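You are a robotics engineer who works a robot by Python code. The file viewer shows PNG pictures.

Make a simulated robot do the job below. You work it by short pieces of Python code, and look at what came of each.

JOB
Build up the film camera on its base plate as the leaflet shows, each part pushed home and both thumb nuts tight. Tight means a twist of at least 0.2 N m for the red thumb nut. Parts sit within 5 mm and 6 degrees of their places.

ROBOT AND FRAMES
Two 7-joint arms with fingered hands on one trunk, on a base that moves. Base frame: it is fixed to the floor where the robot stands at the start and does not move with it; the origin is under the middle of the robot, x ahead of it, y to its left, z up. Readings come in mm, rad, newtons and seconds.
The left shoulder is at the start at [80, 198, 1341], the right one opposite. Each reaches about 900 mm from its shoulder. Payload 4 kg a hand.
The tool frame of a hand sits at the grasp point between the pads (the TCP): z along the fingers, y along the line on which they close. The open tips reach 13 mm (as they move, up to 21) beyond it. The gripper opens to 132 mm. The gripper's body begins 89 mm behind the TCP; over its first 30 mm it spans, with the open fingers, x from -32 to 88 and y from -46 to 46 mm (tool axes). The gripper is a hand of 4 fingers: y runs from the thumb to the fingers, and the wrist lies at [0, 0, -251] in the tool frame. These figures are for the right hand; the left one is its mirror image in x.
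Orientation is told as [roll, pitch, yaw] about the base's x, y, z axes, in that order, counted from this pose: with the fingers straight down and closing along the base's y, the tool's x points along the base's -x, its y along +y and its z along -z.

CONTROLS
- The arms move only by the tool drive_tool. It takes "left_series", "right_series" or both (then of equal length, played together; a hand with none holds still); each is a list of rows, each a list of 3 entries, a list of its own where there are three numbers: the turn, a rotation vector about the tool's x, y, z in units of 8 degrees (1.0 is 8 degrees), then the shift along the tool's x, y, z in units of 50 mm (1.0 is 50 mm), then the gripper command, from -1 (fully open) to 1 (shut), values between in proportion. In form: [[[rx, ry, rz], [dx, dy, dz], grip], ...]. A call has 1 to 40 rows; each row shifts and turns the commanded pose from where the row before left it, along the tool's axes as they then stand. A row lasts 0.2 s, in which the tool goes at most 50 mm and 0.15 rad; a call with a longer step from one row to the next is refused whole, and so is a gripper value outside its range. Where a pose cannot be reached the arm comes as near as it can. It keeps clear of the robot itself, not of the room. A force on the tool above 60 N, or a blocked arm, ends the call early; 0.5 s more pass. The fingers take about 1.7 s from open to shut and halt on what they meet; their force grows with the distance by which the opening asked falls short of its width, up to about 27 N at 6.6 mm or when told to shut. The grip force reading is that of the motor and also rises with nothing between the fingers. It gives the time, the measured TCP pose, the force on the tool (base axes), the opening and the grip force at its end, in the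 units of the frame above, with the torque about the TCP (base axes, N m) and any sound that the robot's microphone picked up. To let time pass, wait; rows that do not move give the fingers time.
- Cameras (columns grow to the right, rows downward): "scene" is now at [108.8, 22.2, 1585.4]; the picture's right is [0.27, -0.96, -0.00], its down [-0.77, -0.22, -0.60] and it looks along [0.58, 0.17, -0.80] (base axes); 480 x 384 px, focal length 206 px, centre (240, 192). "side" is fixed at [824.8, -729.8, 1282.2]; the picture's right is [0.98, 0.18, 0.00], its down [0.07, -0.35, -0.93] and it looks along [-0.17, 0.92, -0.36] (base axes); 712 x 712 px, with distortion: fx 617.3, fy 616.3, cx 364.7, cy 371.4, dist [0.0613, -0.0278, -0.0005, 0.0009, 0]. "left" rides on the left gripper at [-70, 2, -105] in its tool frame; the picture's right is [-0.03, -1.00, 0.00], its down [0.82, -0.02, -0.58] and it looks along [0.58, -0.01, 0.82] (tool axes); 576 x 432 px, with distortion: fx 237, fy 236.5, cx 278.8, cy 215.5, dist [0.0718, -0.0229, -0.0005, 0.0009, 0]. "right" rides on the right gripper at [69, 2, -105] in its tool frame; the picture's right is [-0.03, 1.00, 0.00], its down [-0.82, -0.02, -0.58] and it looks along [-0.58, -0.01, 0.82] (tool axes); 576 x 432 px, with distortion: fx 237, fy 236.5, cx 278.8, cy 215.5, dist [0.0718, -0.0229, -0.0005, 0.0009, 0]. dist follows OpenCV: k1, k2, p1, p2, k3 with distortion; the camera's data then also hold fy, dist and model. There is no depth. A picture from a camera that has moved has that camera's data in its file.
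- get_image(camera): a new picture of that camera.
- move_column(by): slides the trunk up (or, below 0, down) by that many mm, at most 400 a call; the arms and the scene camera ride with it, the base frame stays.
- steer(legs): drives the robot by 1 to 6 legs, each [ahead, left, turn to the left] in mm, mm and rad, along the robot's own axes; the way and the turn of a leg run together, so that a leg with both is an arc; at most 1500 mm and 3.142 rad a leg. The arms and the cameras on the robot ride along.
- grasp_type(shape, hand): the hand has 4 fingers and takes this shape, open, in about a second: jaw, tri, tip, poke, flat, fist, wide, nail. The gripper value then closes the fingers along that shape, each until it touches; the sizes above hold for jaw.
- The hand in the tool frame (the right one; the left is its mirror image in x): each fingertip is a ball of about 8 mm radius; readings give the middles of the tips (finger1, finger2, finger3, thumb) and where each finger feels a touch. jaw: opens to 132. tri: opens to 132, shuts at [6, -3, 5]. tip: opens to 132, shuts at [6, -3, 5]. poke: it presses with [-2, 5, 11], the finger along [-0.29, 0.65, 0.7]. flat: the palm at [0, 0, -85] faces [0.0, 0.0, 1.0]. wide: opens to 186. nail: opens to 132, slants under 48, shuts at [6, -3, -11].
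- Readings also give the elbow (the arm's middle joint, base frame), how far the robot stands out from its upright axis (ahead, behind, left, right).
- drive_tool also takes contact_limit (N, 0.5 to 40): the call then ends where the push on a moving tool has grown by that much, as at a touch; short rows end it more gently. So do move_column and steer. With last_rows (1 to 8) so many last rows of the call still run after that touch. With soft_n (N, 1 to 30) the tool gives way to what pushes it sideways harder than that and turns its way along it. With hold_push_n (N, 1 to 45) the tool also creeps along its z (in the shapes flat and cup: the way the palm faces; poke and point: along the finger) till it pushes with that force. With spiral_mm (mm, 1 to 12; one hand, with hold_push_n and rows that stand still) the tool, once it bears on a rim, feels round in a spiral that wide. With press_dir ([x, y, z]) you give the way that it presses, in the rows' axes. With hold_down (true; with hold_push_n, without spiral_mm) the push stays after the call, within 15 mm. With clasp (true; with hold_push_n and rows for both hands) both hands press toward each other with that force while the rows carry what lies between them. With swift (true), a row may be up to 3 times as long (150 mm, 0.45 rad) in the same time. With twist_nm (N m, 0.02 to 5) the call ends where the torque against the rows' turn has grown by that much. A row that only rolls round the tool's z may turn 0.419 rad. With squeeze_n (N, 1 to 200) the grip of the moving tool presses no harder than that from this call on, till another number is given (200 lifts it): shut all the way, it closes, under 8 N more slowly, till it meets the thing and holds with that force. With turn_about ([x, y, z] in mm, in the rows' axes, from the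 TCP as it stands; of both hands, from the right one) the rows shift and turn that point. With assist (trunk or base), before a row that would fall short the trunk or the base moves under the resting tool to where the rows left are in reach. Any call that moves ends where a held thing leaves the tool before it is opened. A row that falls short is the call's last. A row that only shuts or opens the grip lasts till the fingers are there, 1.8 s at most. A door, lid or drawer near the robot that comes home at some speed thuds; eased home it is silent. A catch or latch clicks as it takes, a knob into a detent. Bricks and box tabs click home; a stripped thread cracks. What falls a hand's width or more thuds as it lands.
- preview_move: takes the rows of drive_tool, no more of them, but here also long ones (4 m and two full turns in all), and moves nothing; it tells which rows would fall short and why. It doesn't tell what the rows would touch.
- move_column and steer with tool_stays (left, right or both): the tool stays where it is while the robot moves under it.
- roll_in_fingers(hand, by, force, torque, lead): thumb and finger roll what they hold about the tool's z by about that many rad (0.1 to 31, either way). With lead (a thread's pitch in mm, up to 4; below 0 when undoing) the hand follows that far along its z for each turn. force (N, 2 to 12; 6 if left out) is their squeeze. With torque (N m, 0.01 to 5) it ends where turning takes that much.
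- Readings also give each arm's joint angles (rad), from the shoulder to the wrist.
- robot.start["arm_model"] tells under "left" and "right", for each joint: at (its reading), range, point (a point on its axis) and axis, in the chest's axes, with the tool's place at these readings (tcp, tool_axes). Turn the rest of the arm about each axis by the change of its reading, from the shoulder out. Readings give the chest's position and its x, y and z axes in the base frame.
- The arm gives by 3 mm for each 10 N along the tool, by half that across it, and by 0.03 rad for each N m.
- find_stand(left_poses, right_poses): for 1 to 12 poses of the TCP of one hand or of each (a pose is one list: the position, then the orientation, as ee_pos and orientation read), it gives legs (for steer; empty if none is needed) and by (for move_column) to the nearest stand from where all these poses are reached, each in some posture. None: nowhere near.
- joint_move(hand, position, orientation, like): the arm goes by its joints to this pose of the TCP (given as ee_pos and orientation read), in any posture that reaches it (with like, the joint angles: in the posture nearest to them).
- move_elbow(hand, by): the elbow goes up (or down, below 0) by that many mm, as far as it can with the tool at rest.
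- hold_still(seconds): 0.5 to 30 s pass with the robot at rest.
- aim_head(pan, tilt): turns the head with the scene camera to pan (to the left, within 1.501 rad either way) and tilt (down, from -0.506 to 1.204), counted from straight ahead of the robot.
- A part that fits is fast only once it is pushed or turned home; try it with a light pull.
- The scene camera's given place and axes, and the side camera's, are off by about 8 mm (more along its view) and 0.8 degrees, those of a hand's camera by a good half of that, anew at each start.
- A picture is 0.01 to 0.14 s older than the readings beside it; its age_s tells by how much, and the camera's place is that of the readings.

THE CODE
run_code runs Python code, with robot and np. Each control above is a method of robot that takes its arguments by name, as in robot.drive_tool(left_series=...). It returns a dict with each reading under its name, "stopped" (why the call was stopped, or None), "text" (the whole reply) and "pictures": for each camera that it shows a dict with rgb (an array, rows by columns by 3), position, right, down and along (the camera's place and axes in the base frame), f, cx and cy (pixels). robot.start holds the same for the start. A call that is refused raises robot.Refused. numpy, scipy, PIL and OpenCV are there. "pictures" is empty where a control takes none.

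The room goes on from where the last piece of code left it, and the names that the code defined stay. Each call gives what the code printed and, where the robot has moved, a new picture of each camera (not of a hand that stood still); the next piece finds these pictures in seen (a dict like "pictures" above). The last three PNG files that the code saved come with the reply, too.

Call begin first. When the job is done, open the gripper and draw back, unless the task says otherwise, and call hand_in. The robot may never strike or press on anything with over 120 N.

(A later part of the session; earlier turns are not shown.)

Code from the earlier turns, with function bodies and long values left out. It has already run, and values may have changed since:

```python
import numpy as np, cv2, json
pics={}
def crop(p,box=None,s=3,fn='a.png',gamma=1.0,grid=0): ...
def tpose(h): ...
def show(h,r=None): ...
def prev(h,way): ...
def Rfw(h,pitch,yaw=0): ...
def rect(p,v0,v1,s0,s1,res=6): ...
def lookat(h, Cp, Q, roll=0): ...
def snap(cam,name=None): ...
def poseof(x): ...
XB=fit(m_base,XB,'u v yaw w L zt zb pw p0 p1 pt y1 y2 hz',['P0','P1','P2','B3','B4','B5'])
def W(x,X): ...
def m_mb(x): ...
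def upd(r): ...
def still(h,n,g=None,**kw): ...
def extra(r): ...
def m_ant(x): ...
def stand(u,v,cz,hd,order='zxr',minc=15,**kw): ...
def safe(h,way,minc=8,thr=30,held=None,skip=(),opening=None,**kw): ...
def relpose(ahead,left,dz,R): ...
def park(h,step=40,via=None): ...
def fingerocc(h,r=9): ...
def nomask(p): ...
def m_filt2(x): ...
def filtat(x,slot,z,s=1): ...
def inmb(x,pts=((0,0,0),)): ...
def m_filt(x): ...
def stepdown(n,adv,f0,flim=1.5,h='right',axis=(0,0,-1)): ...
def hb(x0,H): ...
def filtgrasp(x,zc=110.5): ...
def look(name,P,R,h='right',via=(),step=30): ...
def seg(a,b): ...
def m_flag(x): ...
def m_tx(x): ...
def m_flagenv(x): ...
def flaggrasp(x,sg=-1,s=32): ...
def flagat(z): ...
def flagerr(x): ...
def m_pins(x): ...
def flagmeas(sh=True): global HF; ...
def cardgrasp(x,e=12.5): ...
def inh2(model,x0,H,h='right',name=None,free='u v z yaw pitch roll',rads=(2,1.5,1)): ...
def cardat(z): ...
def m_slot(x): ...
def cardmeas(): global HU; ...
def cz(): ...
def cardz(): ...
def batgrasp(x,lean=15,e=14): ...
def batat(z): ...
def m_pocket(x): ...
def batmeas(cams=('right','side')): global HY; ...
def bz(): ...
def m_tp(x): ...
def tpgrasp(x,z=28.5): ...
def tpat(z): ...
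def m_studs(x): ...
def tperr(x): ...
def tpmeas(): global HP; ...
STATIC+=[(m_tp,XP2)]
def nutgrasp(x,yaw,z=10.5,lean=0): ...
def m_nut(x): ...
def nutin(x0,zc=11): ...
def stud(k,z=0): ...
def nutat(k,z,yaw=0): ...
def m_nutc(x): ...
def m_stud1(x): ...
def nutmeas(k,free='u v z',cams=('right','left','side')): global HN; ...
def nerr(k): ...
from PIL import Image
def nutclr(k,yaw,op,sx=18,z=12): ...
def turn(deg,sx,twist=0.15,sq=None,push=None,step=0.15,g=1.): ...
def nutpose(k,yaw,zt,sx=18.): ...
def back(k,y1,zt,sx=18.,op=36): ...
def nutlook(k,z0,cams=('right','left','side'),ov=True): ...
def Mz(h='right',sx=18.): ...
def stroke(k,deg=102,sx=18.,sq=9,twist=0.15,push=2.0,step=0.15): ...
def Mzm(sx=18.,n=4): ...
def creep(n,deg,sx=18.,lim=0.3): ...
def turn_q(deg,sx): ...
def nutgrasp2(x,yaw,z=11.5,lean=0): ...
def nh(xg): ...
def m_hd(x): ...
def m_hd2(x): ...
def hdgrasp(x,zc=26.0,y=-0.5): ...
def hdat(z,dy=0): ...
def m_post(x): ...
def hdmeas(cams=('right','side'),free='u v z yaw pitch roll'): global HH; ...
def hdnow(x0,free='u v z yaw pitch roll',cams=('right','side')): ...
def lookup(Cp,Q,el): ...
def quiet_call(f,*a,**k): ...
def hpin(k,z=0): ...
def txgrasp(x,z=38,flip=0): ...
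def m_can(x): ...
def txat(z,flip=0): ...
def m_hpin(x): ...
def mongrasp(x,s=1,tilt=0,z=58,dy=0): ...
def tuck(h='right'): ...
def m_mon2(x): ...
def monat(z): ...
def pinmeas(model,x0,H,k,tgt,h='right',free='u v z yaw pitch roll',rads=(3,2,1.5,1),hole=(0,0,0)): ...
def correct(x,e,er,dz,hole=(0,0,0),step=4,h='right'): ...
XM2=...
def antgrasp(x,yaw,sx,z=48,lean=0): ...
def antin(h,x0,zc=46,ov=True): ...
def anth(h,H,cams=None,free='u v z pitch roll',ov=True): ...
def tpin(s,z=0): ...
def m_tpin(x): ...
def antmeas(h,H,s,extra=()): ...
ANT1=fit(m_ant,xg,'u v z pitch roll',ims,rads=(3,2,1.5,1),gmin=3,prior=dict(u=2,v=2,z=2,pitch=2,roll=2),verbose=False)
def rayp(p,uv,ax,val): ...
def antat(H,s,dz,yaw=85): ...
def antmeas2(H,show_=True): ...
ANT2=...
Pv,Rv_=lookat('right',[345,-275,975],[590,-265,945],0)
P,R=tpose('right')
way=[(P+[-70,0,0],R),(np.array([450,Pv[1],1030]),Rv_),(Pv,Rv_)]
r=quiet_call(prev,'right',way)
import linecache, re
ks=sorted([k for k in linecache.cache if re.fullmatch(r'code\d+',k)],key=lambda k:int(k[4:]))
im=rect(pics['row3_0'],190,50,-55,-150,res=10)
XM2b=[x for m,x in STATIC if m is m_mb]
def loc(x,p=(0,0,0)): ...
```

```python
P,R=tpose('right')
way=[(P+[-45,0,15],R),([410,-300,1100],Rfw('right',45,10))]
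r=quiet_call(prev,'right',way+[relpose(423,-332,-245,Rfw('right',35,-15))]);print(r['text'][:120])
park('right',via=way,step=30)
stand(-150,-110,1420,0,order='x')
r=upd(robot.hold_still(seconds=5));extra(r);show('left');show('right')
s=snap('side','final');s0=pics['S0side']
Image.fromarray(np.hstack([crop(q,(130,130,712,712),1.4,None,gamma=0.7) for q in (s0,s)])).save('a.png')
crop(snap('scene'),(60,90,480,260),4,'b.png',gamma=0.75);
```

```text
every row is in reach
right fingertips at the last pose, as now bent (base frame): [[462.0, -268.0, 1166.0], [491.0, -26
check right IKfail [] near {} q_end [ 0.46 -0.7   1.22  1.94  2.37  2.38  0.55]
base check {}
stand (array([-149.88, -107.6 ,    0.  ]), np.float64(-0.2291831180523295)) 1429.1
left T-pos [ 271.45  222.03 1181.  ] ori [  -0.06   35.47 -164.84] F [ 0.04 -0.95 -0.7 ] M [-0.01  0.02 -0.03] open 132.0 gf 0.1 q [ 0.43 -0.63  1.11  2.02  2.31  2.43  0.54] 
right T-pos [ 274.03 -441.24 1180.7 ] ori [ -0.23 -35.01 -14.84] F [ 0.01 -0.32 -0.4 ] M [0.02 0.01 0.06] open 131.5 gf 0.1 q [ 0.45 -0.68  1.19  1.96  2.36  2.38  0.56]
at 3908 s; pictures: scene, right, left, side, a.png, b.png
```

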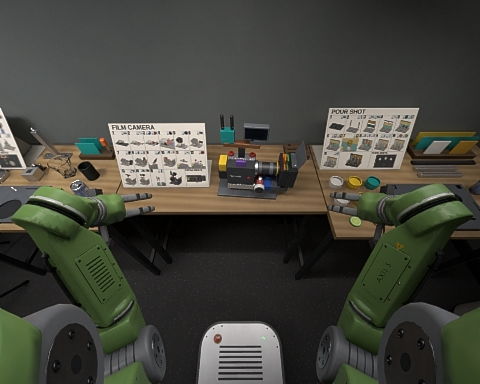

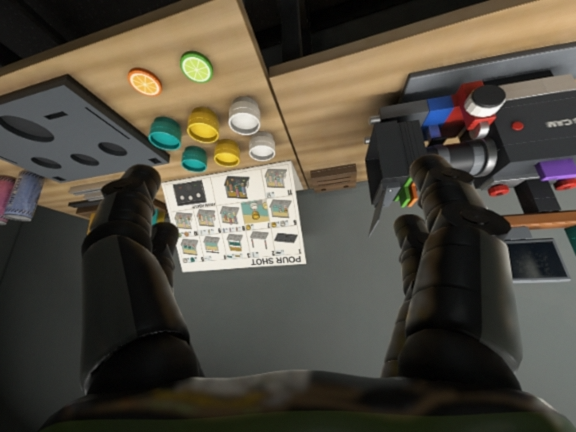

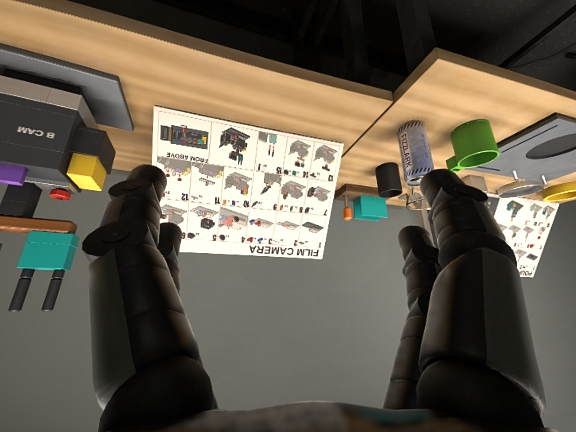

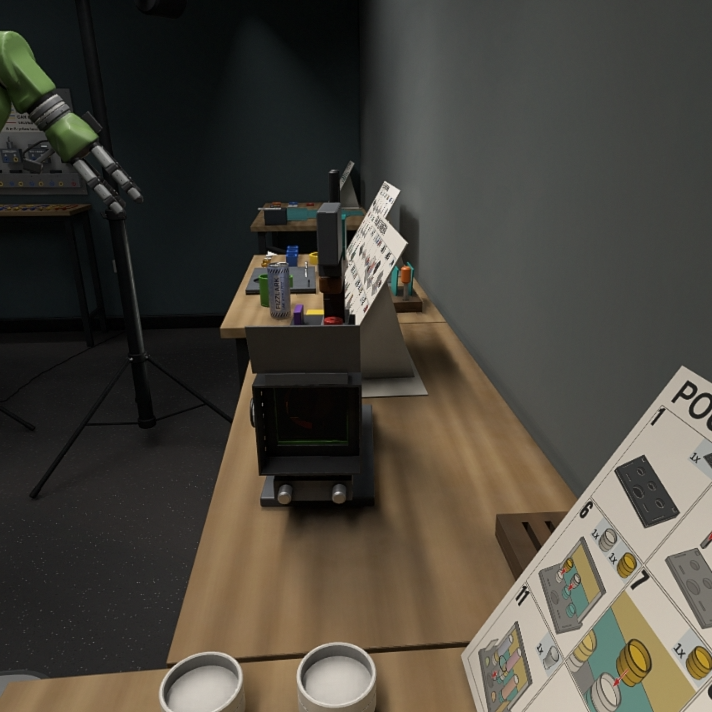

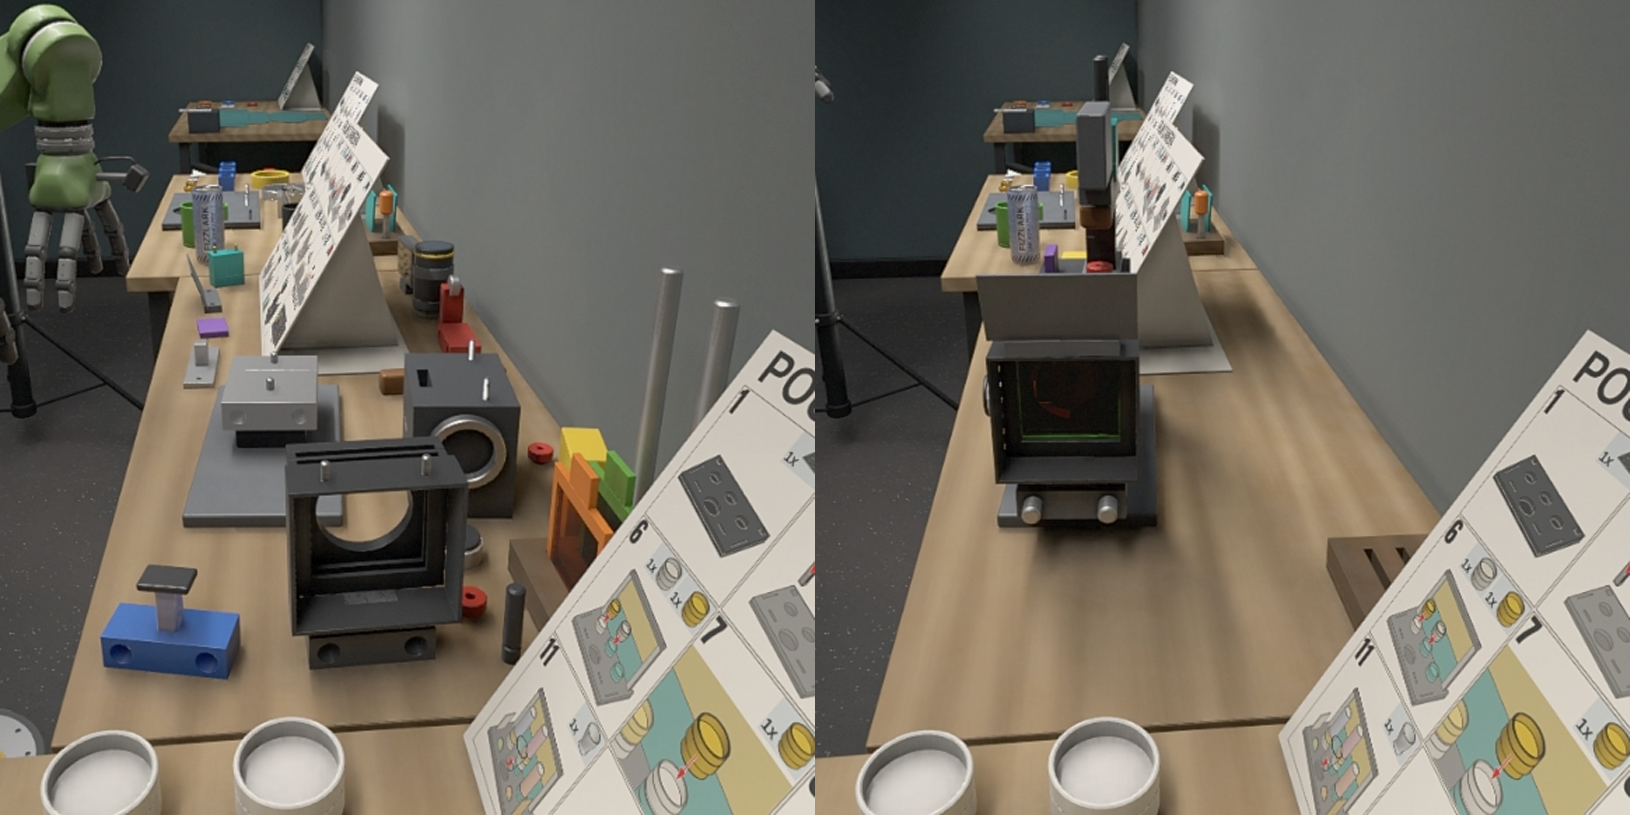

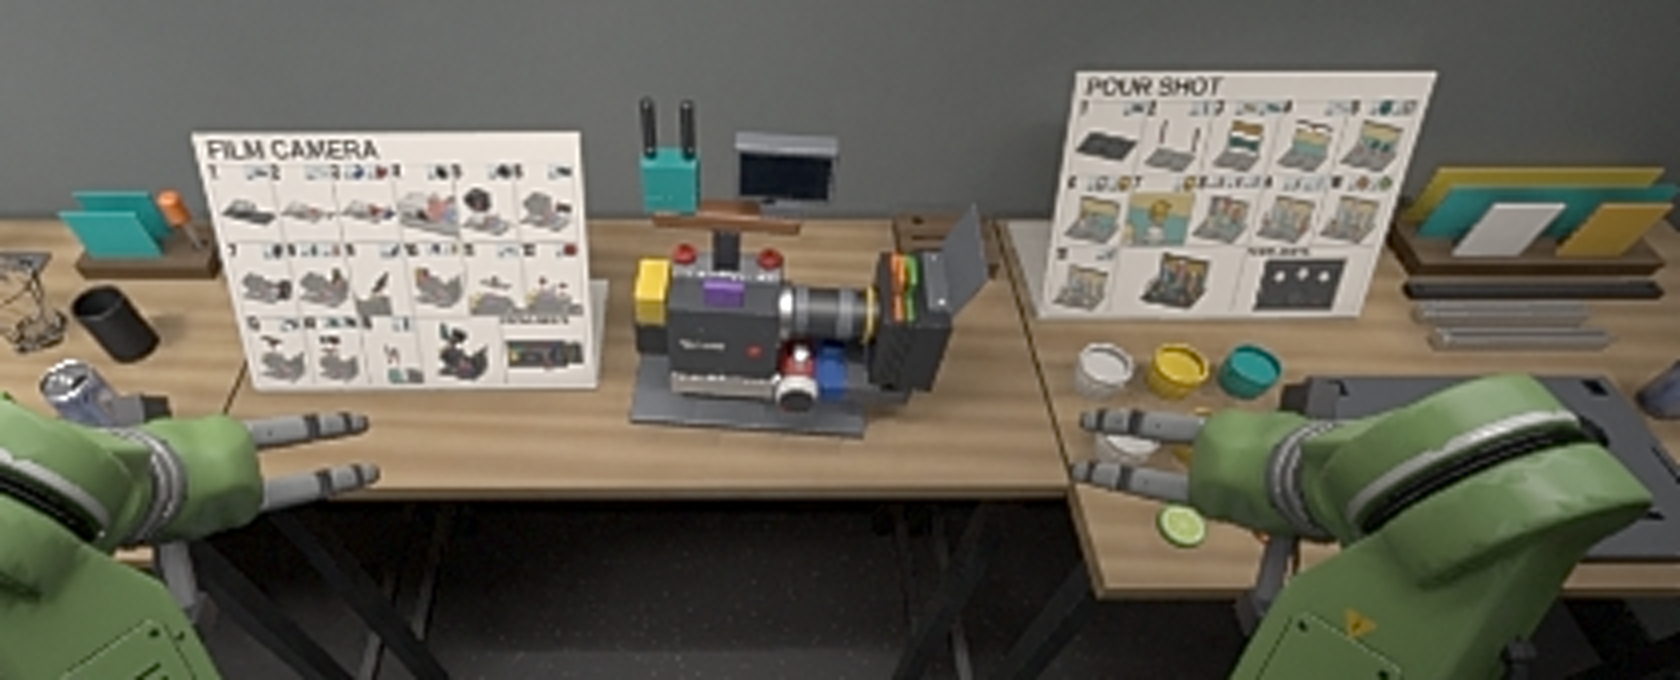

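Request:
hand_in()

```text
Handed in.
```

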